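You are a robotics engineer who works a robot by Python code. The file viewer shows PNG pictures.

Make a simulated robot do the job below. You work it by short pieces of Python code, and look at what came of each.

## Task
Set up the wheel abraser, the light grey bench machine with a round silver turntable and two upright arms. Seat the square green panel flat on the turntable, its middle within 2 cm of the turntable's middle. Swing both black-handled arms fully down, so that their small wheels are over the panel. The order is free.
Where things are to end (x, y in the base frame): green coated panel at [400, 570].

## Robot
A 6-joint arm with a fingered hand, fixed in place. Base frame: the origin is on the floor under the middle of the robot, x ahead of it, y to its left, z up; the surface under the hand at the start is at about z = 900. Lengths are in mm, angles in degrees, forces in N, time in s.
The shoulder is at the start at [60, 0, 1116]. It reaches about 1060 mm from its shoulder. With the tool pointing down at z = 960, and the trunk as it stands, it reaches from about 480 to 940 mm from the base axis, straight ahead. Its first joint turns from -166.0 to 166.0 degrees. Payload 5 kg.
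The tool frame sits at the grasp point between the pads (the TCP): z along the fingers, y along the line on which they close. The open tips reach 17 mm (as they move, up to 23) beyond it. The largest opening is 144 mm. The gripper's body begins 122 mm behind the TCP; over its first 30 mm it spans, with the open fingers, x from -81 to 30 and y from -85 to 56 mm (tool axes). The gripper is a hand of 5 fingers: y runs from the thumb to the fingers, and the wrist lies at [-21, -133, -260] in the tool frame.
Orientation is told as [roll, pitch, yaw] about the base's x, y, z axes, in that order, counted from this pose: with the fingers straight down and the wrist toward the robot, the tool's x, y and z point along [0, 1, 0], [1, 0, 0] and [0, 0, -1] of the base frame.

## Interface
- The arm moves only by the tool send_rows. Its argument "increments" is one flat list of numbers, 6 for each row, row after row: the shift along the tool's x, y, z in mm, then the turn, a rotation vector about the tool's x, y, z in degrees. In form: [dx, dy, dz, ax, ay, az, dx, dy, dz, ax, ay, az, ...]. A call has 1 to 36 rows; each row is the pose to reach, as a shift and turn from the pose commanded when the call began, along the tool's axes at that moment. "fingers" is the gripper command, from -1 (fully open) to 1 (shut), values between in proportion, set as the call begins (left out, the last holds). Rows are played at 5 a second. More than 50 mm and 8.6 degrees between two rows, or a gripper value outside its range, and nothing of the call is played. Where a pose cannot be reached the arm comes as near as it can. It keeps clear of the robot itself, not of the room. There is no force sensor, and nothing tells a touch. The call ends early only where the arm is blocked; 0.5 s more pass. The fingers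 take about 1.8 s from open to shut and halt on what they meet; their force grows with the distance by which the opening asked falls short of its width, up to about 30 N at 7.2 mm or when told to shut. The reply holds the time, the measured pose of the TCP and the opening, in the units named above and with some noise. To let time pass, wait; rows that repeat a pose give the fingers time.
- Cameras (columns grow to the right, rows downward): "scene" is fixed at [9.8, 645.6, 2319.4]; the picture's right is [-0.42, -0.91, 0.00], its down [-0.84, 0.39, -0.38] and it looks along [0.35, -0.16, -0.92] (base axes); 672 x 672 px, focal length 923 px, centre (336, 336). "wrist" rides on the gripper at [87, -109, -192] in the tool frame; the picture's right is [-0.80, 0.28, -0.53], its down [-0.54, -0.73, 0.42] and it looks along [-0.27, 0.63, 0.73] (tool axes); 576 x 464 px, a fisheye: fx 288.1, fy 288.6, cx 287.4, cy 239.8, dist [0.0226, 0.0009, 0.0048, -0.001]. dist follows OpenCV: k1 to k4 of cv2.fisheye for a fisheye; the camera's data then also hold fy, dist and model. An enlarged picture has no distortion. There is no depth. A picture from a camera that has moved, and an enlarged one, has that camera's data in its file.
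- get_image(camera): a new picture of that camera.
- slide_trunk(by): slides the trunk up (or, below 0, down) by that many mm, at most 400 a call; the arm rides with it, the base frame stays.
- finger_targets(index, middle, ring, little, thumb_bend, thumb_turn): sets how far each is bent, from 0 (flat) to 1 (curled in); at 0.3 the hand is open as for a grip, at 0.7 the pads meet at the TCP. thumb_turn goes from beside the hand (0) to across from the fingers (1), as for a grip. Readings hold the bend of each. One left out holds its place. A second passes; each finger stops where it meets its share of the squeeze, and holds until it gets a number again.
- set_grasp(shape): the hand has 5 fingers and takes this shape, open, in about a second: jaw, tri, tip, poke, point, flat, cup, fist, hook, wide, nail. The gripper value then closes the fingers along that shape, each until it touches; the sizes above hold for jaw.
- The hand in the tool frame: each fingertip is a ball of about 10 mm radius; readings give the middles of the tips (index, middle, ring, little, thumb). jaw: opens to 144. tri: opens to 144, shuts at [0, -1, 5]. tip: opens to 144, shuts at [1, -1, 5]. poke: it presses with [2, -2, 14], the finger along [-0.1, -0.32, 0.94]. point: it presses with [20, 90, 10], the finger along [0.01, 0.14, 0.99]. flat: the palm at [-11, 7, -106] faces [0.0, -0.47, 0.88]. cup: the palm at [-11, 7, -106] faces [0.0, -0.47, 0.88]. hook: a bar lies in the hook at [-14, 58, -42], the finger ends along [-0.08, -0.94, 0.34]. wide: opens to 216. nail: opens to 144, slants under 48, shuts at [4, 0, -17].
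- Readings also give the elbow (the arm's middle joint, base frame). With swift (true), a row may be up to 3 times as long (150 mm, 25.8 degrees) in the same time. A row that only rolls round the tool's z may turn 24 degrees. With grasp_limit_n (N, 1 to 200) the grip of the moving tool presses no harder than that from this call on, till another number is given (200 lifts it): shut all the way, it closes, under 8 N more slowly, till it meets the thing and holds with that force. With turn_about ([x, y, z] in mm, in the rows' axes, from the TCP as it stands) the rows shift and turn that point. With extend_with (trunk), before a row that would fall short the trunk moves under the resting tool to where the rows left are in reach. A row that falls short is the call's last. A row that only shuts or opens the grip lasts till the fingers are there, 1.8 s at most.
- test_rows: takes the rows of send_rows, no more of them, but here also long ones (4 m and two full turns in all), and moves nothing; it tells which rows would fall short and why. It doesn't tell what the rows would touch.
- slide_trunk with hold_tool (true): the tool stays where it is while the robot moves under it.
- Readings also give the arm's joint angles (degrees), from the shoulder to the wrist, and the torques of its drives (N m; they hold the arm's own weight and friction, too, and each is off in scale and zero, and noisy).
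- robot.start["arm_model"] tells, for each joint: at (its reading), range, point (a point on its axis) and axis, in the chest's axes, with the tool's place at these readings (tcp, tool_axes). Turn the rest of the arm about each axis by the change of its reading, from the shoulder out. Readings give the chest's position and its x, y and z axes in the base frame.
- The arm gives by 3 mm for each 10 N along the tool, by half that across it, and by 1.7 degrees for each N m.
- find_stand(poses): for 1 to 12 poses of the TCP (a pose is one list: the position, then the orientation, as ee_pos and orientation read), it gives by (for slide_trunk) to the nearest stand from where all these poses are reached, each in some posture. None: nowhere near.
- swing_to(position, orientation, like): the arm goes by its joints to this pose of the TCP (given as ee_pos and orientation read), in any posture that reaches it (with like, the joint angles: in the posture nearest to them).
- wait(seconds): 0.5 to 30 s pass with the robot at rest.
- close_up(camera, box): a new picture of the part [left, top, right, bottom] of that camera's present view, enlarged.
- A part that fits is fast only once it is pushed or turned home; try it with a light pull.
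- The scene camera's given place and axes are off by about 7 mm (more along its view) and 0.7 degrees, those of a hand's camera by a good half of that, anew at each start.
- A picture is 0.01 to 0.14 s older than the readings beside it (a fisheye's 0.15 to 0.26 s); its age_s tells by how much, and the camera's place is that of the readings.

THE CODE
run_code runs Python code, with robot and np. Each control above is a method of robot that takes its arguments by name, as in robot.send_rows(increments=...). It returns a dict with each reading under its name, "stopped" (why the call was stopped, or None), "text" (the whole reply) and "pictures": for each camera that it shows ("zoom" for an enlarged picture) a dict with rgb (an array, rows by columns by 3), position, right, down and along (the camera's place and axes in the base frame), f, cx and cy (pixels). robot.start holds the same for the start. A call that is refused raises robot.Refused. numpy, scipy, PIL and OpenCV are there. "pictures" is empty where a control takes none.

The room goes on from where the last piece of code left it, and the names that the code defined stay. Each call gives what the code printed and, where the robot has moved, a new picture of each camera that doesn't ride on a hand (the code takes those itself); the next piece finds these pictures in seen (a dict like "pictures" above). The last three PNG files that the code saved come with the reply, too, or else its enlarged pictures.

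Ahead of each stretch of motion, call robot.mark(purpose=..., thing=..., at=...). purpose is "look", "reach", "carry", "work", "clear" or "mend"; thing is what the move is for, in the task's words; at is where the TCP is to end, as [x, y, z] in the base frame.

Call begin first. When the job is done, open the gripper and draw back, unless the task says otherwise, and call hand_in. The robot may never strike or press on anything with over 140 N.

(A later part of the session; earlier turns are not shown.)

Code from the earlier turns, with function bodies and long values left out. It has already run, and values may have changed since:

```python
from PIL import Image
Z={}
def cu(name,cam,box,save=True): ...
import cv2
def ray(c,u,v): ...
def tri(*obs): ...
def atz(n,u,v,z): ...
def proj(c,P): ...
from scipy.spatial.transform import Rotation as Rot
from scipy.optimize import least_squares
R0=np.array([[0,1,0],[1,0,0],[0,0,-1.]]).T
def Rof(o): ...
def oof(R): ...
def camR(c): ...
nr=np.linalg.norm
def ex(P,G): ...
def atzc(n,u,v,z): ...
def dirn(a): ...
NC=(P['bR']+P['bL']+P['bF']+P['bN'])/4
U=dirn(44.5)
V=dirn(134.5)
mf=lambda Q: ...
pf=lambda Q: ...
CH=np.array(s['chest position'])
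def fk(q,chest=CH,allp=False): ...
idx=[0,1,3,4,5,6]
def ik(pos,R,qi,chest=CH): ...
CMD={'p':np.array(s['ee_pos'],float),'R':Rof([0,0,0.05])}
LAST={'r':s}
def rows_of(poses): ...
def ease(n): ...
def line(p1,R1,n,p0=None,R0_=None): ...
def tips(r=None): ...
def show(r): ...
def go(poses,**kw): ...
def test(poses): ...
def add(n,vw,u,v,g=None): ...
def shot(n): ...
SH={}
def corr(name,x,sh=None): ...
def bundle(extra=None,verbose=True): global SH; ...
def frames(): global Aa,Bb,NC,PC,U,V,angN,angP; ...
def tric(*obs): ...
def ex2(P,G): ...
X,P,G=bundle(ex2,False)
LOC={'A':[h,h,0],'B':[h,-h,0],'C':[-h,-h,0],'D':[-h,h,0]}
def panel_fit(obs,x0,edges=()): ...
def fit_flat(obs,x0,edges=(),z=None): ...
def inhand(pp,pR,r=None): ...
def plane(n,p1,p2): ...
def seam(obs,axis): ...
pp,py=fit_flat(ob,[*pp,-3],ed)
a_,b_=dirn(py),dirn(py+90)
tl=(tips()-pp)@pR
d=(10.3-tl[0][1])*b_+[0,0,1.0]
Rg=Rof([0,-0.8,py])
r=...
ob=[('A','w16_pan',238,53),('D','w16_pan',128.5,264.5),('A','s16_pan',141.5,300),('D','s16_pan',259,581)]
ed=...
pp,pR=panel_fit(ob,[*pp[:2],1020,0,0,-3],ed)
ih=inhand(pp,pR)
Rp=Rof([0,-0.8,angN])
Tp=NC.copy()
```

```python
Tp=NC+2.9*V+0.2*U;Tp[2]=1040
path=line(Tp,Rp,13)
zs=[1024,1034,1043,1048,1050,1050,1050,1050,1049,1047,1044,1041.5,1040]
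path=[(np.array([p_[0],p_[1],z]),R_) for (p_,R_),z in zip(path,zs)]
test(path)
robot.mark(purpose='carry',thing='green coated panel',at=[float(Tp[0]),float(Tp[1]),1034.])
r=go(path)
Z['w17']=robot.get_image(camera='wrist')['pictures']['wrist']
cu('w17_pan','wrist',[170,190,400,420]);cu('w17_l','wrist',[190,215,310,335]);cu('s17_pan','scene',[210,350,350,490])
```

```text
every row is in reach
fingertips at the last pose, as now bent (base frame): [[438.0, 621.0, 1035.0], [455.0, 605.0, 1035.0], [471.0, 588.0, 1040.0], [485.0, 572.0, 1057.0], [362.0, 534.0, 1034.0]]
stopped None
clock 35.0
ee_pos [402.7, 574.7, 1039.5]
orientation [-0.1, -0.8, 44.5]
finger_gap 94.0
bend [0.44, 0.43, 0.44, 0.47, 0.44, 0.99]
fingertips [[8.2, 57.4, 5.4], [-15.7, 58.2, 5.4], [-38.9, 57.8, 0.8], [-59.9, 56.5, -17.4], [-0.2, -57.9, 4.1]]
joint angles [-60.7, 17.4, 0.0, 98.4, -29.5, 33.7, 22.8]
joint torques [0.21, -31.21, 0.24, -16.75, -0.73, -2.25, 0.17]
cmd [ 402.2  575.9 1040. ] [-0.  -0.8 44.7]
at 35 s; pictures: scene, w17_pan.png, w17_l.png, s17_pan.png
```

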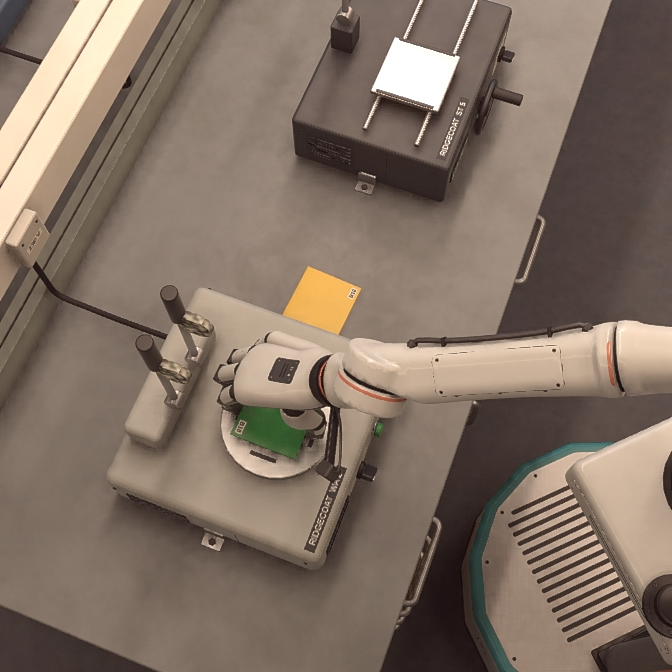

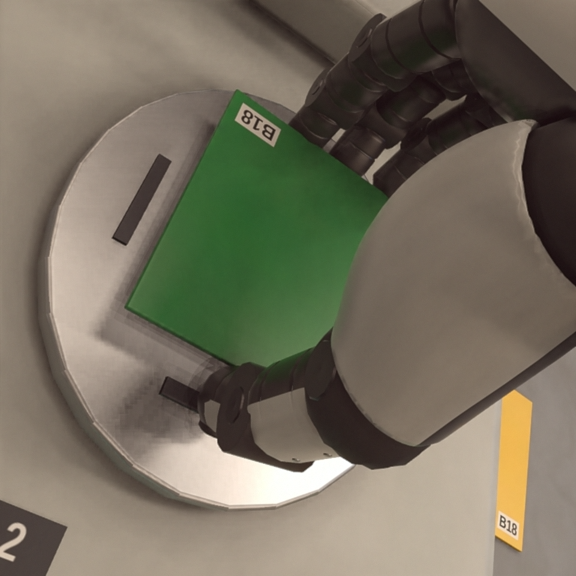

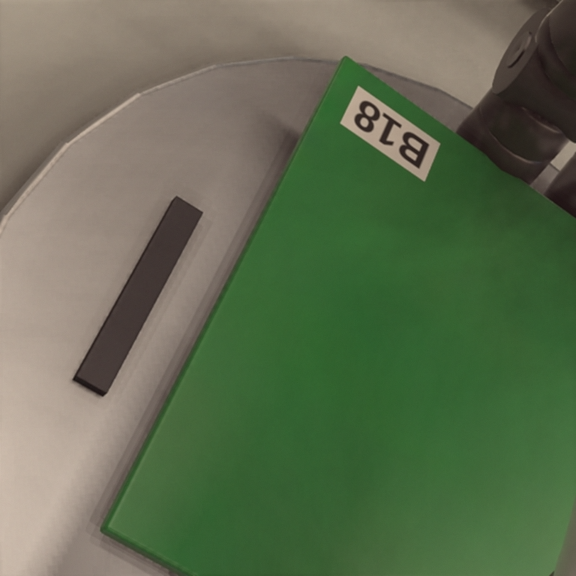

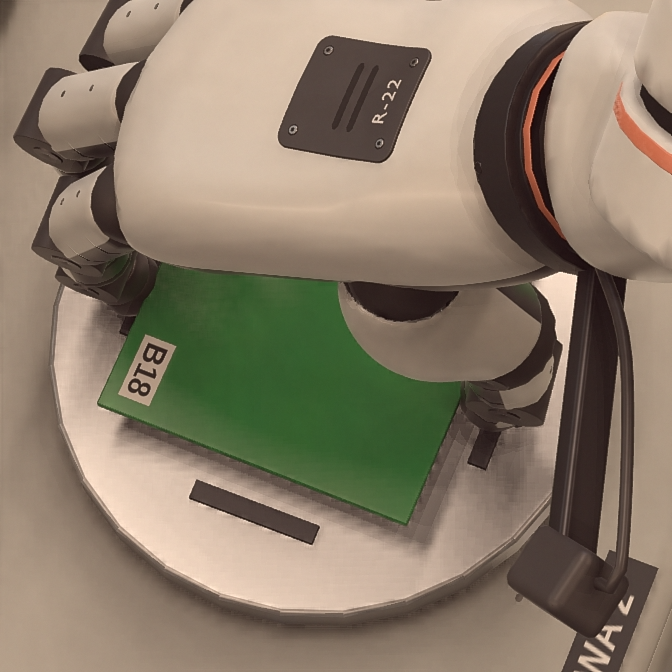

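```python
def nest(u,v,z=None): 
    Q=NC+u*U+v*V
    if z is not None:Q[2]=z
    return Q
loc=[('w17_l',nest(20.2,60),176.5,196.5),('w17_l',nest(20.2,54.3),203,213),('w17_l',nest(-20.2,60),73,377),('w17_l',nest(-20.2,54.3),105.5,391),('w17_pan',nest(-54.3,20.1),166,376),('w17_pan',nest(-60.1,20.1),159,393),('w17_pan',P['l1'],68,527),('w17_pan',P['y2'],522,549),('w17_pan',P['y1'],532,402)]
def shotfit(h_,loc):
    def res(d):
        sh=dict(SH);sh[h_]=d
        return np.r_[np.concatenate([(proj(corr(n,X,sh),Q)[0]-[u,v])/1.5 for n,Q,u,v in loc]),d/[1,1,1,.2,.2,.2]]
    print('before',np.round(res(np.zeros(6))[:-6]*1.5,1));o=least_squares(res,np.zeros(6),loss='soft_l1');SH[h_]=o.x;print('after',np.round(o.fun[:-6]*1.5,1),np.round(o.x,2).tolist())
shotfit('w17',loc)
ob=[('A','w17_l',346,57),('D','w17_l',102,528),('A','s17_pan',97.5,405),('D','s17_pan',407.5,523)];ed=[('CD','w17_pan',231,363),('AB','w17_l',576,218),('AB','w17_pan',386,197),('AB','s17_pan',160,265),('CD','s17_pan',463,382)]
pp,pR=panel_fit(ob,[*NC[:2],1040,0,0,44],ed)
print((tips()-pp)@pR);print('corners',[mf(pR@LOC[k]+pp) for k in 'ABCD'],mf(pp));print(inhand(pp,pR)[0]);print([mf(t) for t in tips()])
pq,pyy=fit_flat(ob,[*pp,44],ed);print(mf(pq))
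```

```text
before [ 4.4 -2.2  3.6 -2.8  7.4 -1.   4.3  1.5  3.5 -0.4  3.6 -0.5  1.3 -0.9  1.6  0.9  1.7 -0.9]
after [-0.1 -0.8 -0.9 -1.4  2.5  0.3 -0.6  2.8  1.1  0.1  1.1 -0.  -1.2 -0.5 -0.2  1.1  0.  -0.6] [0.69, -0.18, -0.29, 0.02, 0.05, -0.01]
panel [ 406.9  574.4 1038.4    0.8   -0.8   44.1] res [-1.8 -0.8  1.2  0.3 -0.7 -2.4 -1.7  0.7  0.8 -1.   2.2  0.3  2.7]
[[ 54.6  11.7  -4.4]
 [ 55.5 -12.2  -4.1]
 [ 55.3 -35.4   0.9]
 [ 54.1 -56.1  19.4]
 [-60.7   2.6  -3. ]]
corners [array([  52.8,   47.9, 1039.8]), array([  51.9,  -51.9, 1038.5]), array([ -47.8,  -50.9, 1037.1]), array([ -46.9,   48.9, 1038.4])] [   2.5   -1.5 1038.4]
[-3.2  2.8  1.1]
[array([  57.2,    9.7, 1034.9]), array([  58. ,  -14.2, 1034.9]), array([  57.4,  -37.4, 1039.6]), array([  55.8,  -58.3, 1057.8]), array([ -58.1,    1.7, 1034.6])]
panel [ 406.5  574.2 1039.7   44. ] res [-2.4  0.3  1.6 -0.7  0.1 -2.  -1.4  0.8  0.1 -0.4  2.8 -0.6  3.2]
[   2.1   -1.4 1039.7]
at 35 s; pictures: none, as the robot has not moved
```

```python
T=CMD['p']-1.2*U+1.3*V+[0,0,-6.0];Rp=Rof([0,-0.8,angN+0.5])
r=go(line(T,Rp,3));print([mf(t) for t in tips()])
robot.mark(purpose='clear',thing='green coated panel',at=[float(v) for v in T])
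r=go([(CMD['p'],CMD['R'])]*2,fingers=-0.52);print([mf(t) for t in tips()])
Z['w18']=robot.get_image(camera='wrist')['pictures']['wrist']
cu('w18_pan','wrist',[170,190,400,420]);cu('w18_l','wrist',[190,230,310,350]);cu('s18_pan','scene',[210,350,350,490])
```

```text
stopped None
clock 35.9
ee_pos [402.6, 575.7, 1033.9]
orientation [0.0, -1.0, 44.9]
finger_gap 94.0
bend [0.44, 0.43, 0.44, 0.47, 0.44, 0.99]
fingertips [[8.2, 57.4, 5.4], [-15.7, 58.2, 5.4], [-38.9, 57.8, 0.8], [-59.9, 56.5, -17.4], [-0.2, -57.9, 4.1]]
joint angles [-60.7, 17.6, 0.0, 99.0, -29.2, 32.5, 22.8]
joint torques [-0.76, -30.72, 0.5, -15.97, -0.56, -2.01, 0.21]
cmd [ 400.4  576.  1034. ] [ 0.  -0.8 45.2]
[array([  57.8,   10.9, 1029.5]), array([  58.7,  -13. , 1029.5]), array([  58.3,  -36.2, 1034.1]), array([  56.8,  -57.2, 1052.3]), array([ -57.4,    2.1, 1028.8])]
stopped None
clock 37.3
ee_pos [402.2, 575.4, 1033.7]
orientation [0.0, -0.9, 44.9]
finger_gap 108.4
bend [0.4, 0.4, 0.4, 0.41, 0.4, 0.99]
fingertips [[8.1, 64.5, 6.5], [-15.9, 64.5, 5.2], [-38.5, 65.5, 0.9], [-60.2, 67.4, -19.7], [0.0, -65.2, 3.7]]
joint angles [-60.7, 17.6, 0.0, 98.9, -29.1, 32.7, 22.7]
joint torques [0.02, -29.71, 0.34, -15.82, -0.51, -1.92, 0.1]
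cmd [ 400.4  576.  1034. ] [ 0.  -0.8 45.2]
[array([  64.4,   10.9, 1028.2]), array([  64.5,  -13.1, 1029.5]), array([  65.5,  -35.7, 1033.8]), array([  67.2,  -57.4, 1054.5]), array([ -65.3,    2.3, 1029. ])]
at 37 s; pictures: scene, w18_pan.png, w18_l.png, s18_pan.png
```

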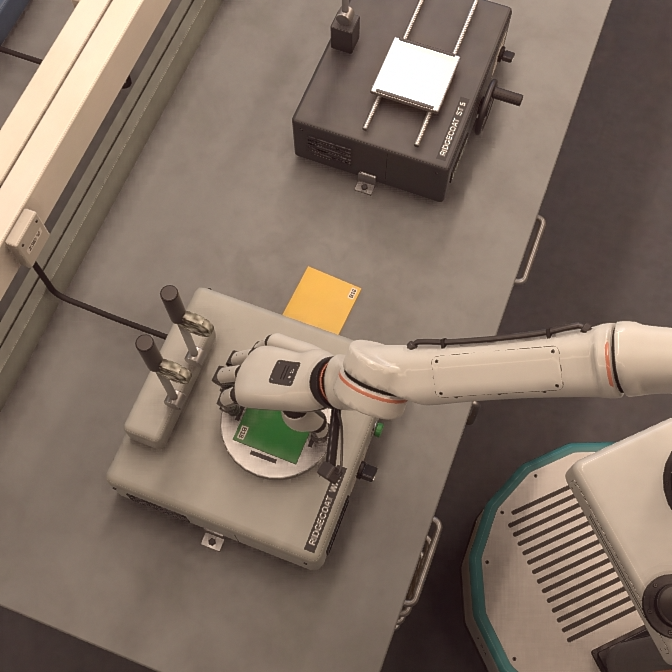

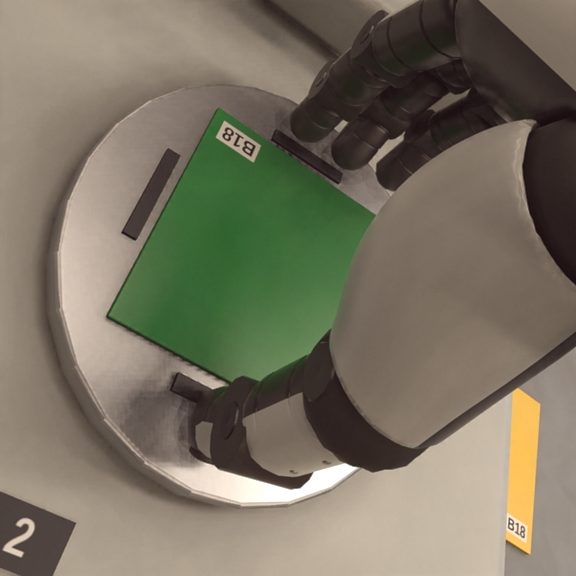

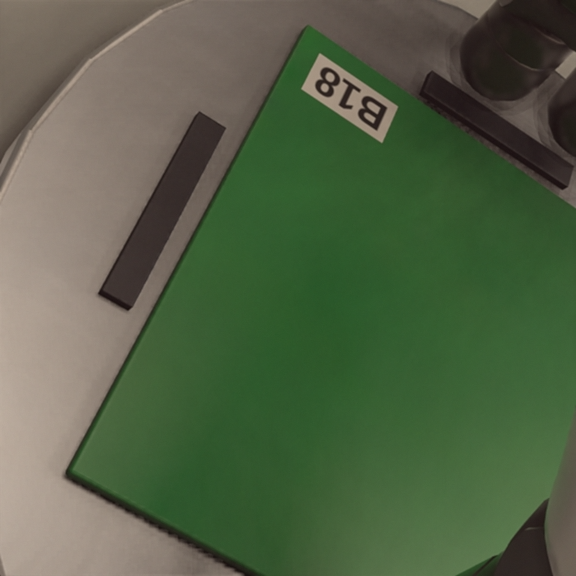

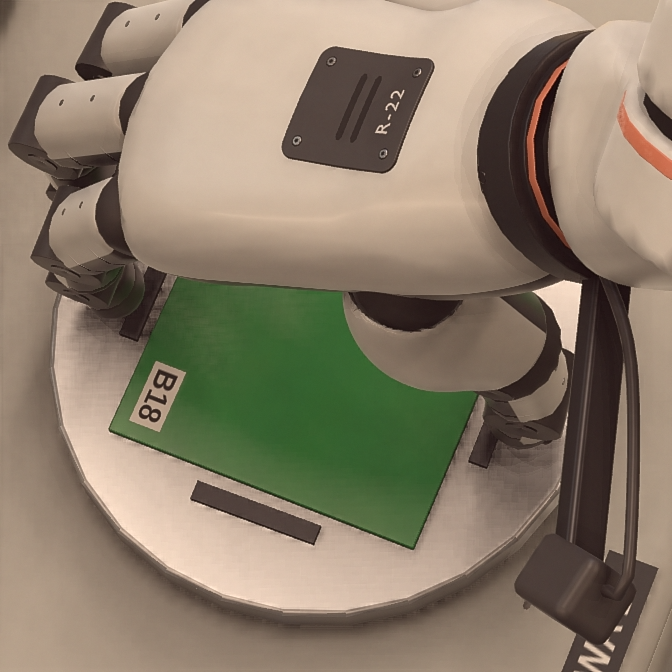

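```python
loc=[('w18_l',nest(20.2,60),199,111.5),('w18_l',nest(20.2,54.3),226,127),('w18_l',nest(-20.2,60),98.5,291),('w18_l',nest(-20.2,54.3),130,305),('w18_pan',P['l1'],76,523),('w18_pan',P['y2'],531,553),('w18_pan',P['y1'],540,403)]
shotfit('w18',loc)
ob=[('A','w18_l',306,26),('D','w18_l',67,471),('A','s18_pan',109.5,429),('D','s18_pan',414.5,547)];ed=[('CD','w18_pan',230,381),('AB','w18_l',576,207),('AB','s18_pan',178,277),('CD','s18_pan',477,393)]
pq,pyy=fit_flat(ob,[*NC[:2],1020,44],ed);print('panel in nest',mf(pq),pyy-angN)
cu('s18_arms','scene',[120,275,240,425]);cu('w18_arms','wrist',[160,0,400,200]);Image.fromarray(cv2.resize(Z['w_arms']['rgb'][120:480,0:360],None,fx=3,fy=3,interpolation=cv2.INTER_CUBIC)).save('wa.png')
```

```text
before [ 5.6 -1.7  3.9 -1.2  6.9 -2.9  4.4 -0.3  1.6 -1.3 -0.4 -0.6  0.6 -0.4]
after [ 0.9 -0.3 -0.7  0.1  1.9 -1.2 -0.5  1.5 -0.8  0.3 -0.7 -0.1  0.  -0.2] [0.75, 0.05, 0.23, 0.05, 0.03, 0.11]
panel [ 404.3  574.2 1018.    44.1] res [ 0.1 -1.2  1.8  0.7 -0.8  0.7 -1.4  1.4  0.8 -1.1  0.3  1.4]
panel in nest [   0.5    0.3 1018. ] -0.5658339842375355
at 37 s; pictures: s18_arms.png, w18_arms.png, wa.png
```

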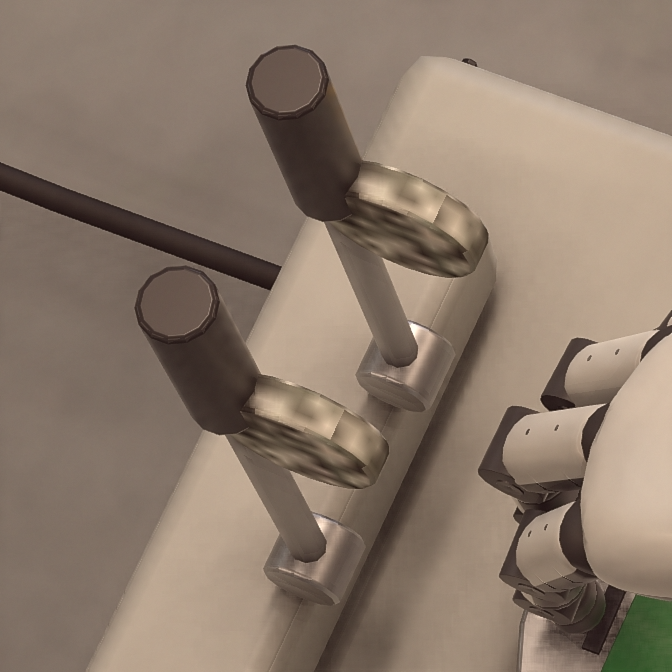

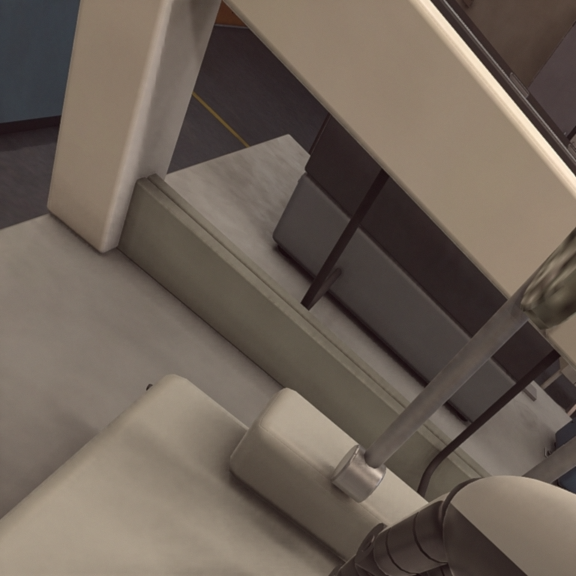

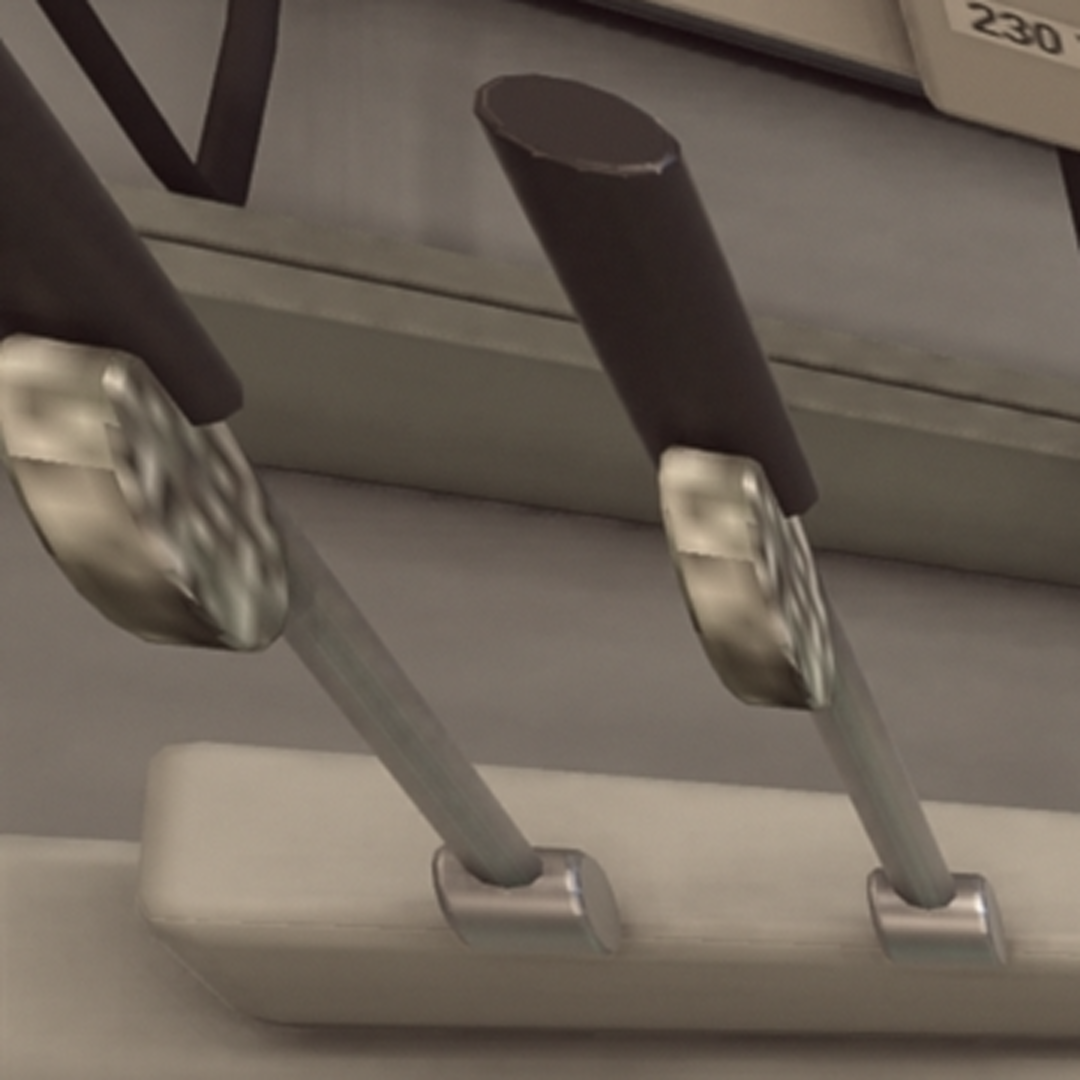

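```python
for k,o in {'topR':[('s18_arms',287,79),('w_arms',192.5,160.5)],'hubR':[('s18_arms',406,366),('w_arms',312.3,426),('w1_hub',391,420)],'hubL':[('s18_arms',314,559),('w_arms',175.7,420),('w1_hub',250.5,327),('w18_arms',359,473)],'whR':[('s18_arms',417,219),('w_arms',249,312.7)],'whL':[('s18_arms',315,432),('w_arms',47,284)]}.items():
    Q,e=tric(*o);print(k,mf(Q),e)
zt=tric(('s18_arms',287,79),('w_arms',192.5,160.5))[0][2]
print('topL',mf(atzc('s18_arms',177,302,zt)),'dia',nr(atzc('s18_arms',246,81,zt)-atzc('s18_arms',328,81,zt)))
for z in(1200,1210,1220):print(mf(atzc('s18_arms',328,183,z)),mf(atzc('s18_arms',226,399,z)))
print('wheel dia',nr(atzc('s18_arms',347,195,1196)-atzc('s18_arms',487,247,1196)))
HU,HZ=140.,1066.
def handR(phi,beta):
    f=np.radians(phi);zt_=U*np.sin(f)-np.array([0,0,1])*np.cos(f);n=U*np.cos(f)+np.array([0,0,1])*np.sin(f)
    b=np.radians(beta);y=np.cos(b)*n+np.sin(b)*V;return np.array([np.cross(y,zt_),y,zt_]).T
def onarm(psi,v,rho=198):
    return nest(HU-rho*np.sin(np.radians(psi)),v,HZ+rho*np.cos(np.radians(psi)))
qn=np.array(LAST['r']['joint angles'])
for beta in(30,45,60,75):
  for v in(-35,35):
    q=qn.copy();out=[]
    for k in np.linspace(0,1,6):q,e=ik(np.array(LAST['r']['ee_pos'])*(1-k)+onarm(0,v)*k,handR(25*k,beta*k),q)
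    for psi in range(0,91,5):
        q,e=ik(onarm(psi,v),handR(25+35*psi/90,beta),q);out.append(q.copy())
    out=np.array(out);print(beta,v,'err',round(e,1),'start',out[0][idx],'mid',out[9][idx],'end',out[-1][idx],'maxstep',abs(np.diff(out,axis=0)).max(0)[idx])
```

```text
topR [ 140.6  -36.  1285.7] [0.1, 0.1]
hubR [ 140.3  -35.1 1066.2] [0.5, 0.1, 0.6]
hubL [ 140.2   35.2 1066.3] [0.6, 0.5, 0.2, 0.6]
whR [ 113.6  -35.8 1210.8] [0.4, 0.4]
whL [ 114.2   34.1 1210.4] [0.9, 0.9]
topL [ 140.5   34.2 1285.7] dia 22.536971758492495
[ 145.9  -40.1 1200. ] [ 145.    31.9 1200. ]
[ 142.5  -36.8 1210. ] [ 141.6   34.6 1210. ]
[ 139.2  -33.6 1220. ] [ 138.3   37.2 1220. ]
wheel dia 45.34421516358636
30 -35 err 0.0 start [-49.2  22.9  68.5  16.3  37.7 -54.4] mid [ -51.3   -4.4  120.5  132.1   18.8 -165.8] end [ -53.1   10.2  143.9  147.4   79.7 -224. ] maxstep [ 0.3  4.5  7.3 22.   8.3 22.4]
30 35 err 0.0 start [-55.9  24.8  65.8   6.3  35.8 -41.3] mid [ -61.1   -2.2  118.1  168.8   14.2 -196.9] end [ -65.1   12.2  141.   161.    78.1 -229.2] maxstep [ 0.6  4.5  7.5 67.9  8.1 68.1]
45 -35 err 0.0 start [-46.7  27.5  60.3  21.3  51.5 -77.4] mid [ -47.7   -2.7  116.1   93.8   26.3 -145.5] end [ -48.5    7.4  142.2  135.6   70.7 -225.1] maxstep [ 0.1  5.   8.2 11.7  7.3 12.8]
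45 35 err 0.0 start [-53.3  29.   58.2  15.6  48.2 -67.7] mid [ -57.2   -1.2  114.5  106.8   16.5 -150.1] end [ -60.4    8.9  140.2  150.3   67.8 -230.7] maxstep [ 0.5  5.1  8.5 19.4  7.6 20.4]
60 -35 err 0.0 start [-45.1  34.7  47.5  18.6  68.3 -94.5] mid [ -45.3   -0.2  110.4   69.8   36.5 -140.5] end [ -45.5    5.   139.4  123.6   61.5 -223.7] maxstep [ 0.   6.2 10.4  8.6  5.8 10.4]
60 35 err 0.0 start [-51.4  35.9  45.6  15.3  64.7 -86.7] mid [ -54.4    0.8  109.2   72.2   26.7 -134.2] end [ -57.1    6.1  138.1  139.    56.8 -229.4] maxstep [ 0.4  6.4 10.8 12.4  6.5 13.7]
75 -35 err 0.0 start [ -44.4   48.9   21.5    9.5   91.8 -108.7] mid [ -44.3    3.   103.5   52.2   47.1 -141.9] end [ -44.2    3.1  135.8  110.3   52.9 -219.8] maxstep [ 0.  11.8 20.8  7.4 11.   9.7]
75 35 err 0.0 start [ -50.4   54.2   11.8    5.4   92.3 -101.6] mid [ -52.9  103.1  -79.1  -12.8  121.8 -103.2] end [ -55.3  142.3 -111.2   -1.4   92.4 -101.4] maxstep [ 0.3 14.8 28.7  7.1 13.5  0.5]
at 37 s; pictures: none, as the robot has not moved
```

```python
def handR3(phi,lam,beta):
    f=np.radians(phi);l=np.radians(lam);ez=np.array([0,0,1.])
    z0=U*np.sin(f)-ez*np.cos(f);n=U*np.cos(f)+ez*np.sin(f)
    zt_=np.cos(l)*z0+np.sin(l)*V;w=np.cos(l)*V-np.sin(l)*z0
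    b=np.radians(beta);y=np.cos(b)*n+np.sin(b)*w;return np.array([np.cross(y,zt_),y,zt_]).T
def track(v,a0,a1,step=10,rho=198,chest=CH):
    q=qn.copy();a0=np.array(a0,float);a1=np.array(a1,float);out=[]
    for k in np.linspace(0,1,5):q,e=ik(np.array(LAST['r']['ee_pos'])*(1-k)+onarm(0,v,rho)*k,handR3(*(a0*k)),q,chest)
    em=e
    for psi in range(0,91,step):
        q,e=ik(onarm(psi,v,rho),handR3(*(a0+(a1-a0)*psi/90)),q,chest);out.append(q.copy());em=max(em,e)
    return np.array(out)[:,idx],em
for phi in(50,58):
  for lam,beta in((-25,-10),(-25,0),(-15,-20),(0,-30),(0,-15),(-20,15),(25,0),(25,20),(30,10),(20,30)):
    for v in(-35,35):
        o,e=track(v,(18,lam*.6,beta),(phi,lam,beta));print(phi,lam,beta,v,round(e,1),o[0][3:],o[5][3:],o[-1][2:],abs(np.diff(o,axis=0)).max(0)[3:])
```

```text
50 -25 -10 -35 0.0 [-61.   59.7  27.2] [-110.9   60.1   88. ] [ 128.7 -141.2   91.3  115.8] [10.9  8.8 13. ]
50 -25 -10 35 0.0 [-65.1  67.7  26.7] [-109.    67.7   83.7] [ 120.5 -135.8   94.7  109.9] [ 9.4  7.4 13.1]
50 -25 0 -35 0.0 [-51.3  54.1  14.4] [-110.    50.5   83.1] [ 131.9 -145.3   85.1  112. ] [13.5 10.  14.9]
50 -25 0 35 0.0 [-56.4  61.3  16.1] [-107.7   58.5   78.7] [ 124.  -138.9   88.3  106.1] [11.4  8.4 13.3]
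50 -15 -20 -35 0.0 [-61.   62.3  36.9] [-107.7   57.4   99.2] [ 131.6 -141.    86.1  132. ] [10.6  8.7 12.9]
50 -15 -20 35 0.0 [-65.2  70.3  36.4] [-106.1   65.3   95.3] [ 123.8 -134.9   89.8  126.1] [ 9.1  7.1 13.1]
50 0 -30 -35 0.0 [-55.6  64.   44.2] [-100.4   47.3  111.5] [ 136.8 -144.5   73.5  154.8] [12.4  9.3 14.6]
50 0 -30 35 0.0 [-60.3  71.7  44.7] [-99.4  55.9 108.7] [ 129.9 -136.6   77.6  148.7] [10.2  8.1 13. ]
50 0 -15 -35 0.0 [-43.3  51.3  29.6] [-108.6   34.1  112. ] [ 140.3 -159.6   71.6  151.9] [18.7 12.3 19.8]
50 0 -15 35 0.0 [-49.4  57.5  33.5] [-105.2   43.1  107.2] [ 134.3 -149.8   74.7  145.3] [14.5 10.2 16.2]
50 -20 15 -35 0.0 [-29.2  49.1 -12.2] [-106.1   29.2   77.9] [ 137.7 -156.4   69.8  114.2] [22.8 12.5 23.8]
50 -20 15 35 0.0 [-36.5  54.   -6.2] [-102.8   38.1   73. ] [ 131.1 -147.3   73.   107.6] [17.5 10.5 18.6]
50 25 0 -35 0.0 [  5.4  38.9 -11.4] [ 129.3   22.2 -128.6] [ 141.5  137.1   75.4 -175.6] [42.8 15.1 43.6]
50 25 0 35 0.0 [-4.8 38.4  1.1] [-10.8 -16.9  34.9] [140.2  11.9 -73.1  40. ] [67.8 15.4 74.4]
50 25 20 -35 0.0 [ 26.7  46.7 -50.7] [ 102.4   39.6 -130.7] [ 137.   115.6   81.5 -185.2] [17.4 12.4 19.6]
50 25 20 35 0.0 [ 20.8  42.5 -40.4] [ 116.4   30.8 -136.3] [ 137.1  128.8   77.6 -188.6] [24.6 13.5 26.6]
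50 30 10 -35 0.0 [ 23.9  41.8 -36.3] [ 109.4   37.4 -125.6] [ 137.4  118.    83.7 -177.3] [20.8 13.2 22.2]
50 30 10 35 0.0 [ 16.3  38.2 -24.7] [ 125.7   29.3 -133.8] [ 137.5  131.1   80.3 -180.7] [29.5 14.2 31.9]
50 20 30 -35 0.0 [ 26.6  53.3 -62.9] [  93.9   41.1 -133.8] [ 136.5  113.5   77.3 -191.4] [15.1 11.4 17.7]
50 20 30 35 0.0 [ 22.1  48.9 -53.9] [ 105.3   31.7 -136.5] [ 136.6  126.8   72.8 -194.9] [20.8 12.6 22.4]
58 -25 -10 -35 0.0 [-61.   59.7  27.2] [-118.5   63.1   95.2] [ 129.  -150.   103.4  119.3] [12.8 11.  15.1]
58 -25 -10 35 0.0 [-65.1  67.7  26.7] [-115.8   70.4   90.2] [ 120.7 -144.4  105.6  113.5] [11.1  9.5 15.1]
58 -25 0 -35 0.0 [-51.3  54.1  14.4] [-119.2   53.8   91.4] [ 132.3 -154.6   98.5  115. ] [15.7 12.4 17.2]
58 -25 0 35 0.0 [-56.4  61.3  16.1] [-115.7   61.4   86. ] [ 124.5 -148.1  100.3  109.3] [13.3 10.6 15.5]
58 -15 -20 -35 0.0 [-61.   62.3  36.9] [-115.8   60.1  107.1] [ 132.1 -150.1   98.6  136. ] [12.4 11.1 14.9]
58 -15 -20 35 0.0 [-65.2  70.3  36.4] [-113.2   67.7  102.3] [ 124.2 -143.8  100.9  130.3] [10.7  9.4 15. ]
58 0 -30 -35 0.0 [-55.6  64.   44.2] [-110.4   49.3  121.5] [ 137.8 -154.6   87.6  159.1] [14.3 12.3 16.6]
58 0 -30 35 0.0 [-60.3  71.7  44.7] [-107.8   57.7  117.2] [ 130.9 -146.5   90.   153.4] [11.9 10.1 14.8]
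58 0 -15 -35 0.0 [-43.3  51.3  29.6] [-121.9   37.8  123.9] [ 141.1 -169.5   88.4  152.7] [21.5 15.3 22.7]
58 0 -15 35 0.0 [-49.4  57.5  33.5] [-116.1   46.3  116.9] [ 135.  -159.8   89.6  147.2] [16.8 13.  18.3]
58 -20 15 -35 0.0 [-29.2  49.1 -12.2] [-121.3   32.9   91.5] [ 139.  -166.5   86.   115.3] [27.8 15.3 27.9]
58 -20 15 35 0.0 [-36.5  54.   -6.2] [-115.    41.2   83.8] [ 132.3 -157.5   87.4  109.7] [20.9 13.1 21. ]
58 25 0 -35 0.0 [  5.4  38.9 -11.4] [ 139.3   28.8 -143.2] [ 141.6  132.5   92.5 -187.5] [43.5 17.5 45.9]
58 25 0 35 0.0 [-4.8 38.4  1.1] [ 164.7   25.  -162.8] [ 140.3  145.6   90.4 -190.9] [90.6 17.6 95.2]
58 25 20 -35 0.0 [ 26.7  46.7 -50.7] [ 110.2   43.6 -142.6] [ 137.3  112.7   95.4 -198.9] [20.4 14.6 22.1]
58 25 20 35 0.0 [ 20.8  42.5 -40.4] [ 125.2   35.8 -149.6] [ 137.4  125.3   92.2 -201.5] [28.3 15.6 29.3]
58 30 10 -35 0.0 [ 23.9  41.8 -36.3] [ 117.    42.2 -137.5] [ 137.2  114.3   98.1 -190.7] [24.3 15.2 25.7]
58 30 10 35 0.0 [ 16.3  38.2 -24.7] [ 133.5   35.2 -146.4] [ 137.3  126.7   95.3 -193.2] [36.4 16.1 36.8]
58 20 30 -35 0.0 [ 26.6  53.3 -62.9] [ 102.2   44.1 -145.7] [ 137.4  111.8   90.5 -205.5] [17.3 13.7 20.2]
58 20 30 35 0.0 [ 22.1  48.9 -53.9] [ 115.4   35.4 -150.5] [ 137.5  124.6   86.8 -208.3] [23.3 14.9 26.2]
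at 37 s; pictures: none, as the robot has not moved
```

```python
from scipy.interpolate import CubicSpline
from scipy.spatial.transform import RotationSpline
print('socket',mf(tric(('s0',31,238),('w_arms',340,120))[0]))
Mpt=np.array([-2.,0,5])
def armpose(psi,v,rho=198):
    k=min(psi,90)/90;R=handR3(18+39*k,-10-9*k,-6)
    return onarm(psi,v,rho)-R@Mpt,R
def spline(way,n):
    Pw=np.array([w[0] for w in way]);sd=np.r_[0,np.cumsum(nr(np.diff(Pw,axis=0),axis=1))];sd/=sd[-1]
    cs=CubicSpline(sd,Pw,bc_type='natural');Rb=way[0][1]
    rv=CubicSpline(sd,[Rot.from_matrix(Rb.T@w[1]).as_rotvec() for w in way],bc_type='natural')
    return [(cs(k),Rb@Rot.from_rotvec(rv(k)).as_matrix()) for k in ease(n)]
def handballs(gap):
    y=gap/2+10.7;B=[]
    for x,dz in((9,0),(-16,0),(-39,-5),(-60,-22)):
        dip=min(y+19,90);pip=min(y+42,92)
        B+=[([x,y,5.5+dz],11),([x,dip,-13+dz],13),([x,(dip+pip)/2,-30+dz],12),([x,pip,-48+dz],14),([x,pip-12,-75+dz*.5],14),([x*.9,48,-105],20)]
    B+=[([0,-y,4],11.5),([0,-y-17,-19],15),([0,-y-27,-42],15),([0,-min(y+36,80),-62],18),([0,-55,-105],30),([87,-109,-192],28),([-21,-133,-260],55),([-20,-40,-170],50)]
    return np.array([b[0] for b in B],float),np.array([b[1] for b in B],float)
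def segd(Q,a,b):
    t=np.clip((Q-a)@(b-a)/((b-a)@(b-a)),0,1);return nr(Q-a-t[:,None]*(b-a),axis=1)
def clear(p_,R_,gap,psis):
    B,rad=handballs(gap);W=B@R_.T+p_;M=np.array([mf(w) for w in W]);out={}
    for nm,v,psi in(('R',-35.3,psis[0]),('L',34.7,psis[1])):
        e=np.array([-np.sin(np.radians(psi)),0,np.cos(np.radians(psi))]);n=np.array([e[2],0,-e[0]]);H=np.array([HU,v,HZ])
        d=M-H;t=d@e;rr=nr(d-t[:,None]*e,axis=1);dh=np.hypot(np.maximum(rr-11.5,0),np.maximum(np.maximum(t-220,148-t),0))-rad
        dr=segd(M,H,H+150*e)-6-rad
        wc=H+144.5*e-26*n;dw=np.hypot(np.maximum(nr((M-wc)[:,[0,2]],axis=1)-25,0),np.maximum(abs(M[:,1]-v)-7,0))-rad
        dd=np.minimum(np.minimum(dh,dr),dw);out[nm]=(round(float(dd.min())),int(dd.argmin()))
    dt=np.hypot(np.maximum(nr(M[:,:2],axis=1)-84,0),np.maximum(M[:,2]-1019,0))-rad
    dm=np.hypot(np.maximum(-125-M[:,0],0),np.maximum(M[:,2]-1000,0))-rad
    out['tt']=(round(float(dt.min())),int(dt.argmin()));out['m']=(round(float(dm.min())),int(dm.argmin()));return out
def check(path,gap,psis,q=None,every=1):
    q=np.array(LAST['r']['joint angles']) if q is None else q;pl=None
    for i,(p_,R_) in enumerate(path):
        q,e=ik(p_,R_,q);st=(round(nr(p_-pl[0])),round(np.degrees(Rot.from_matrix(pl[1].T@R_).magnitude()),1)) if pl else None;pl=(p_,R_)
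        if i%every==0 or i==len(path)-1:print(i,mf(p_),q[idx].round(0),round(e),st,clear(p_,R_,gap[i] if hasattr(gap,'__len__') else gap,psis[i] if isinstance(psis,list) else psis))
    return q
vR,vL=-35.5,34.7
gp,gR=armpose(0,vR)
way=[(CMD['p'],CMD['R']),(nest(-10,1,1075),handR3(1,0,0)),(nest(-20,-8,1160),handR3(6,-2,-1)),(nest(0,-20,1255),handR3(13,-6,-3)),(nest(55,-31,1316),handR3(18,-9,-5)),(nest(116,-33,1318),gR),(gp+[0,0,22]-4*U,gR),(gp,gR)]
appR=spline(way,19);q=check(appR,[108,108,95,80]+[64]*15,(0,0))
ps=list(90.3*ease(17));swR=[armpose(a,vR) for a in ps];q=check(swR,26,[(a,0) for a in ps],q,2)
test(appR+swR)
```

```text
socket [ 398.3  -83.  1169.7]
0 [  -1.6    4.  1036.8] [-61.  18.  98. -29.  33.  22.] 0 None {'R': (30, 15), 'L': (35, 3), 'tt': (1, 24), 'm': (20, 24)}
1 [  -3.5    3.4 1045.2] [-61.  17.  98. -28.  34.  21.] 0 (9, np.float64(0.1)) {'R': (32, 15), 'L': (37, 3), 'tt': (10, 24), 'm': (29, 24)}
2 [  -6.6    2.3 1059. ] [-61.  16.  98. -28.  36.  20.] 0 (14, np.float64(0.2)) {'R': (35, 15), 'L': (40, 3), 'tt': (24, 24), 'm': (43, 24)}
3 [ -10.5    0.8 1077.7] [-61.  14.  97. -28.  38.  19.] 0 (19, np.float64(0.4)) {'R': (29, 22), 'L': (37, 4), 'tt': (42, 24), 'm': (61, 24)}
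4 [ -14.8   -1.5 1101.1] [-61.  12.  97. -30.  40.  19.] 0 (24, np.float64(1.0)) {'R': (25, 21), 'L': (32, 4), 'tt': (65, 24), 'm': (84, 24)}
5 [ -18.5   -4.4 1128.5] [-62.   9.  97. -32.  42.  19.] 0 (28, np.float64(1.8)) {'R': (18, 15), 'L': (27, 3), 'tt': (91, 24), 'm': (110, 24)}
6 [ -20.    -7.9 1159.2] [-62.   7.  96. -35.  44.  20.] 0 (31, np.float64(2.5)) {'R': (17, 9), 'L': (26, 3), 'tt': (120, 24), 'm': (139, 24)}
7 [ -17.8  -11.7 1192.3] [-63.   6.  94. -38.  46.  21.] 0 (33, np.float64(2.8)) {'R': (31, 9), 'L': (39, 3), 'tt': (152, 24), 'm': (171, 24)}
8 [ -10.7  -15.9 1226.2] [-63.   5.  91. -42.  49.  22.] 0 (35, np.float64(3.0)) {'R': (41, 7), 'L': (50, 1), 'tt': (184, 24), 'm': (203, 24)}
9 [   1.9  -20.6 1259. ] [-64.   6.  87. -45.  51.  22.] 0 (35, np.float64(3.1)) {'R': (52, 0), 'L': (64, 0), 'tt': (215, 24), 'm': (234, 24)}
10 [  20.3  -25.8 1288.4] [-64.   8.  82. -48.  53.  22.] 0 (35, np.float64(3.1)) {'R': (49, 1), 'L': (65, 1), 'tt': (242, 24), 'm': (261, 24)}
11 [  45.3  -30.  1310.7] [-63.  11.  76. -50.  55.  21.] 0 (34, np.float64(2.4)) {'R': (41, 0), 'L': (64, 0), 'tt': (263, 24), 'm': (282, 24)}
12 [  75.9  -32.3 1323.2] [-63.  17.  67. -50.  58.  19.] 0 (33, np.float64(1.2)) {'R': (35, 0), 'L': (60, 0), 'tt': (275, 24), 'm': (294, 24)}
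13 [ 104.5  -33.  1323.2] [-62.  22.  60. -50.  60.  16.] 0 (29, np.float64(0.6)) {'R': (34, 0), 'L': (58, 0), 'tt': (275, 24), 'm': (294, 24)}
14 [ 123.9  -32.9 1310.7] [-62.  26.  56. -49.  60.  16.] 0 (23, np.float64(0.2)) {'R': (25, 0), 'L': (56, 0), 'tt': (263, 24), 'm': (282, 24)}
15 [ 133.7  -32.7 1293.6] [-61.  27.  57. -49.  57.  17.] 0 (20, np.float64(0.0)) {'R': (19, 0), 'L': (53, 0), 'tt': (246, 24), 'm': (265, 24)}
16 [ 137.2  -32.6 1279.8] [-61.  27.  59. -50.  56.  19.] 0 (14, np.float64(0.0)) {'R': (18, 24), 'L': (52, 24), 'tt': (232, 24), 'm': (251, 24)}
17 [ 138.4  -32.7 1271.3] [-61.  27.  60. -50.  54.  21.] 0 (9, np.float64(0.0)) {'R': (9, 24), 'L': (49, 24), 'tt': (224, 24), 'm': (242, 24)}
18 [ 138.8  -32.7 1268.4] [-61.  27.  60. -50.  54.  21.] 0 (3, np.float64(0.0)) {'R': (6, 24), 'L': (48, 24), 'tt': (221, 24), 'm': (239, 24)}
0 [ 136.1  -32.7 1268.4] [-61.  26.  62. -51.  53.  22.] 0 None {'R': (0, 24), 'L': (43, 0), 'tt': (229, 24), 'm': (245, 24)}
2 [ 115.3  -32.6 1266.9] [-62.  21.  71. -56.  48.  31.] 0 (13, np.float64(1.7)) {'R': (0, 24), 'L': (38, 1), 'tt': (224, 24), 'm': (243, 24)}
4 [  77.2  -32.5 1258.5] [-65.  12.  87. -69.  43.  49.] 0 (21, np.float64(2.7)) {'R': (1, 24), 'L': (42, 1), 'tt': (214, 24), 'm': (233, 24)}
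6 [  30.6  -32.4 1236.3] [-68.   4. 103. -92.  42.  75.] 0 (27, np.float64(3.5)) {'R': (1, 24), 'L': (59, 0), 'tt': (189, 24), 'm': (208, 24)}
8 [ -12.7  -32.3 1198.5] [ -72.   -0.  119. -117.   51.   98.] 0 (29, np.float64(3.7)) {'R': (0, 24), 'L': (81, 1), 'tt': (150, 24), 'm': (169, 24)}
10 [ -42.8  -32.2 1151.9] [ -76.    2.  129. -135.   66.  113.] 0 (27, np.float64(3.5)) {'R': (0, 24), 'L': (110, 1), 'tt': (100, 25), 'm': (119, 25)}
12 [ -57.2  -32.1 1108.1] [ -78.    9.  134. -146.   81.  120.] 0 (21, np.float64(2.7)) {'R': (-1, 24), 'L': (135, 3), 'tt': (54, 25), 'm': (72, 25)}
14 [ -61.  -32. 1078.] [ -79.   16.  135. -153.   92.  124.] 0 (13, np.float64(1.7)) {'R': (-2, 24), 'L': (149, 3), 'tt': (23, 25), 'm': (39, 25)}
16 [ -61.3  -32.  1067.4] [ -79.   19.  134. -155.   96.  124.] 0 (3, np.float64(0.2)) {'R': (-3, 24), 'L': (154, 3), 'tt': (13, 25), 'm': (27, 25)}
every row is in reach
fingertips at the last pose, as now bent (base frame): [[413.0, 535.0, 1117.0], [423.0, 513.0, 1121.0], [429.0, 491.0, 1125.0], [422.0, 466.0, 1139.0], [358.0, 489.0, 1008.0]]
at 37 s; pictures: scene
```

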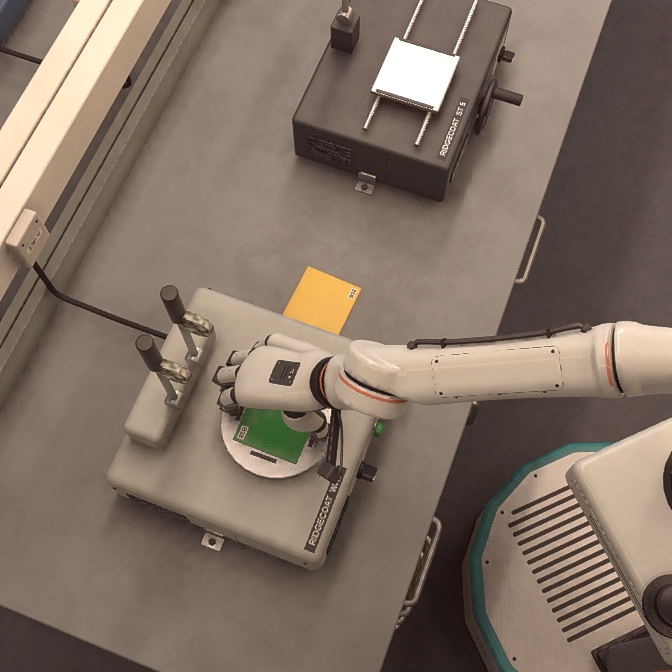

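```python
RHO=200
gp,gR=armpose(0,vR,RHO)
way=[(CMD['p'],CMD['R']),(nest(-10,1,1075),handR3(1,0,0)),(nest(-21,-8,1160),handR3(6,-2,-1)),(nest(0,-20,1255),handR3(13,-6,-3)),(nest(55,-31,1312),handR3(18,-9,-5)),(nest(116,-33,1316),gR),(gp+[0,0,22]-3*U,gR),(gp,gR)]
appR=spline(way,19)[1:]
robot.mark(purpose='reach',thing='right black-handled arm',at=[float(v) for v in gp])
r=go(appR,fingers=0.11);print([mf(t) for t in tips()])
Z['w19']=robot.get_image(camera='wrist')['pictures']['wrist']
cu('w19_h','wrist',[200,220,380,400]);cu('s19_h','scene',[120,240,260,380]);cu('s19_pan','scene',[210,350,350,490])
for n in('w19_h','s19_h'):print(n,proj(corr(n,X),[nest(140.4,vR,z) for z in(1286,1266,1216)]),proj(corr(n,X),tips()))
```

```text
stopped None
clock 41.5
ee_pos [526.4, 646.9, 1269.2]
orientation [-8.0, -18.8, 38.3]
finger_gap 64.6
bend [0.52, 0.52, 0.52, 0.52, 0.52, 1.0]
fingertips [[8.1, 41.2, 5.6], [-15.8, 42.2, 5.2], [-39.7, 42.6, 1.5], [-61.3, 46.8, -16.8], [0.0, -43.1, 3.2]]
joint angles [-61.1, 26.7, 0.0, 60.4, -50.1, 54.2, 20.9]
joint torques [-0.13, -35.11, 0.41, -17.09, -1.54, -2.29, 0.18]
cmd [ 525.7  648.  1270.4] [ -8.  -18.9  38.4]
[array([ 180.2,  -31.3, 1276.2]), array([ 177.3,  -54.7, 1280. ]), array([ 172.9,  -77.5, 1286.8]), array([ 168. ,  -96. , 1308.1]), array([  98.9,  -30. , 1252.3])]
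w19_h [[315.4 210.4]
 [266.2 242.6]
 [158.1 313.2]] [[278.4 122.6]
 [337.1 157.8]
 [398.8 189.8]
 [486.3 195.5]
 [214.2 388.5]]
s19_h [[235.  254.3]
 [248.5 286.2]
 [280.6 361.8]] [[ 95.6 234. ]
 [141.5 154.8]
 [189.5  75.1]
 [221.9 -16.5]
 [392.9 377.5]]
at 41 s; pictures: scene, w19_h.png, s19_h.png, s19_pan.png
```

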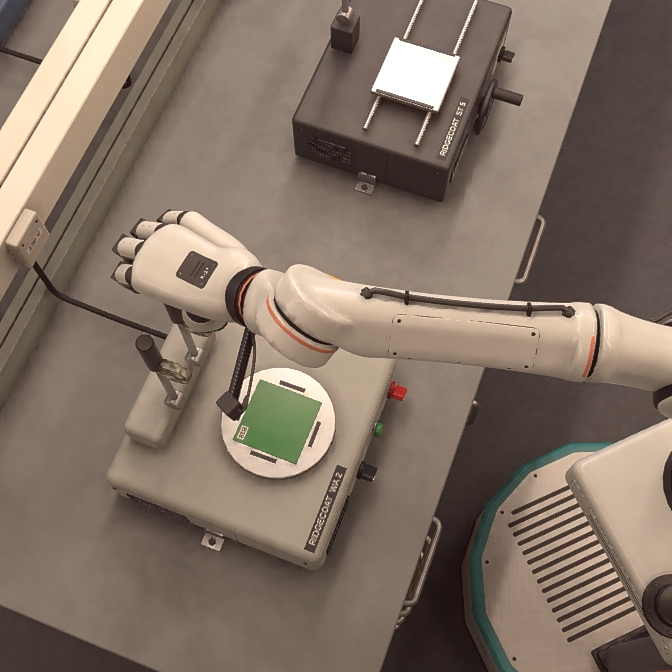

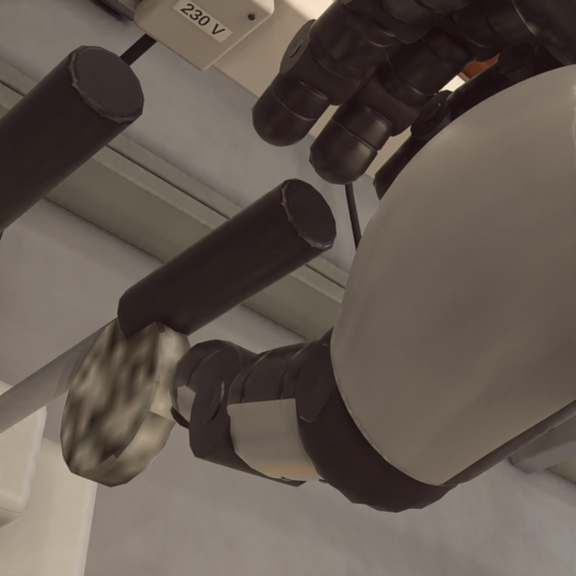

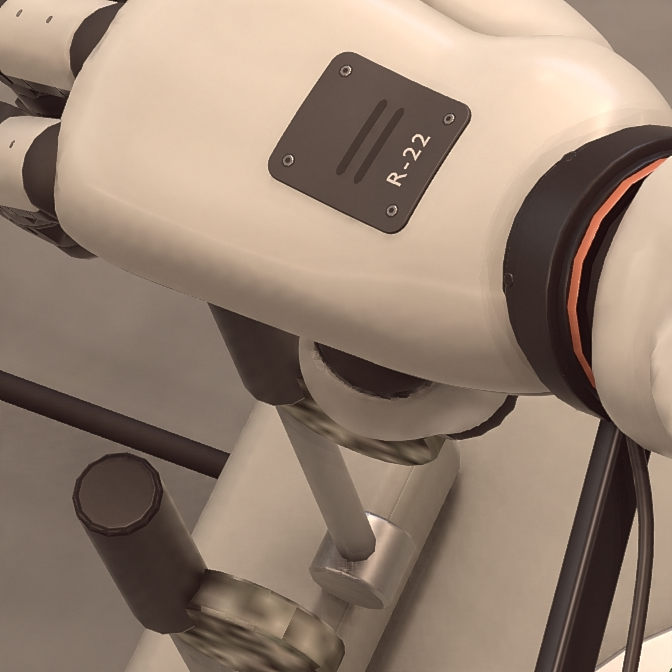

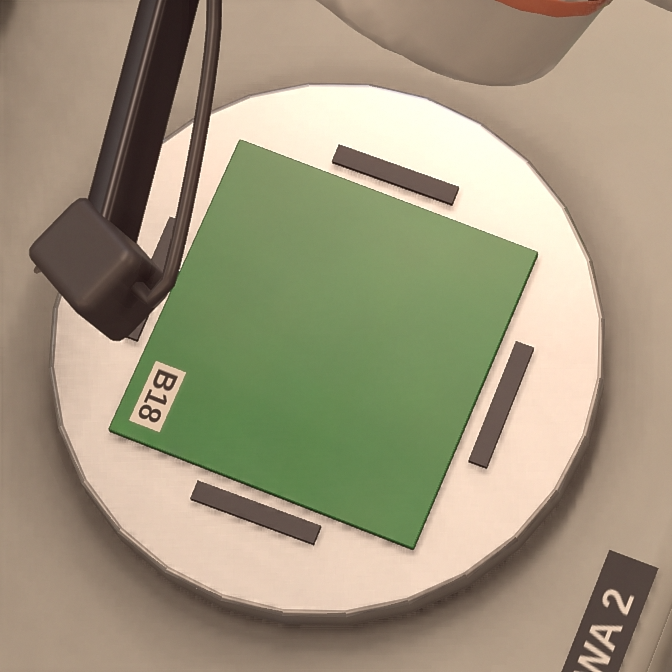

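```python
ps=list(90.3*ease(18));swR=[(CMD['p'],CMD['R'])]*2+[armpose(a,vR,RHO) for a in ps]
robot.mark(purpose='work',thing='right black-handled arm',at=[float(v) for v in swR[-1][0]])
r=go(swR,fingers=0.66,grasp_limit_n=10);print([mf(t) for t in tips()])
Z['w20']=robot.get_image(camera='wrist')['pictures']['wrist']
Image.fromarray(Z['w20']['rgb']).resize((1152,928),Image.LANCZOS).save('w20.png')
cu('w20_h','wrist',[150,130,350,330]);cu('s20','scene',[170,315,350,495])
```

```text
stopped None
clock 46.6
ee_pos [380.9, 505.5, 1067.1]
orientation [-9.9, -58.6, 33.9]
finger_gap 24.0
bend [0.62, 0.63, 0.63, 0.63, 0.63, 1.0]
fingertips [[8.9, 23.6, 6.3], [-16.3, 22.3, 5.6], [-39.7, 23.1, 1.1], [-60.4, 25.8, -17.2], [0.5, -23.1, 3.4]]
joint angles [-79.7, 18.5, 0.0, 135.0, -154.8, 96.2, 124.3]
joint torques [0.22, -22.72, 0.39, -9.59, -0.98, 1.76, 0.03]
cmd [ 381.6  506.4 1067.4] [ -9.8 -58.5  33.8]
[array([ -44.4,  -28.2, 1083.2]), array([ -53.9,  -51.5, 1084.7]), array([ -64.8,  -72.1, 1089.8]), array([ -84.7,  -85.9, 1103.4]), array([ -73.4,  -30.6, 1045.6])]
at 47 s; pictures: scene, w20.png, w20_h.png, s20.png
```

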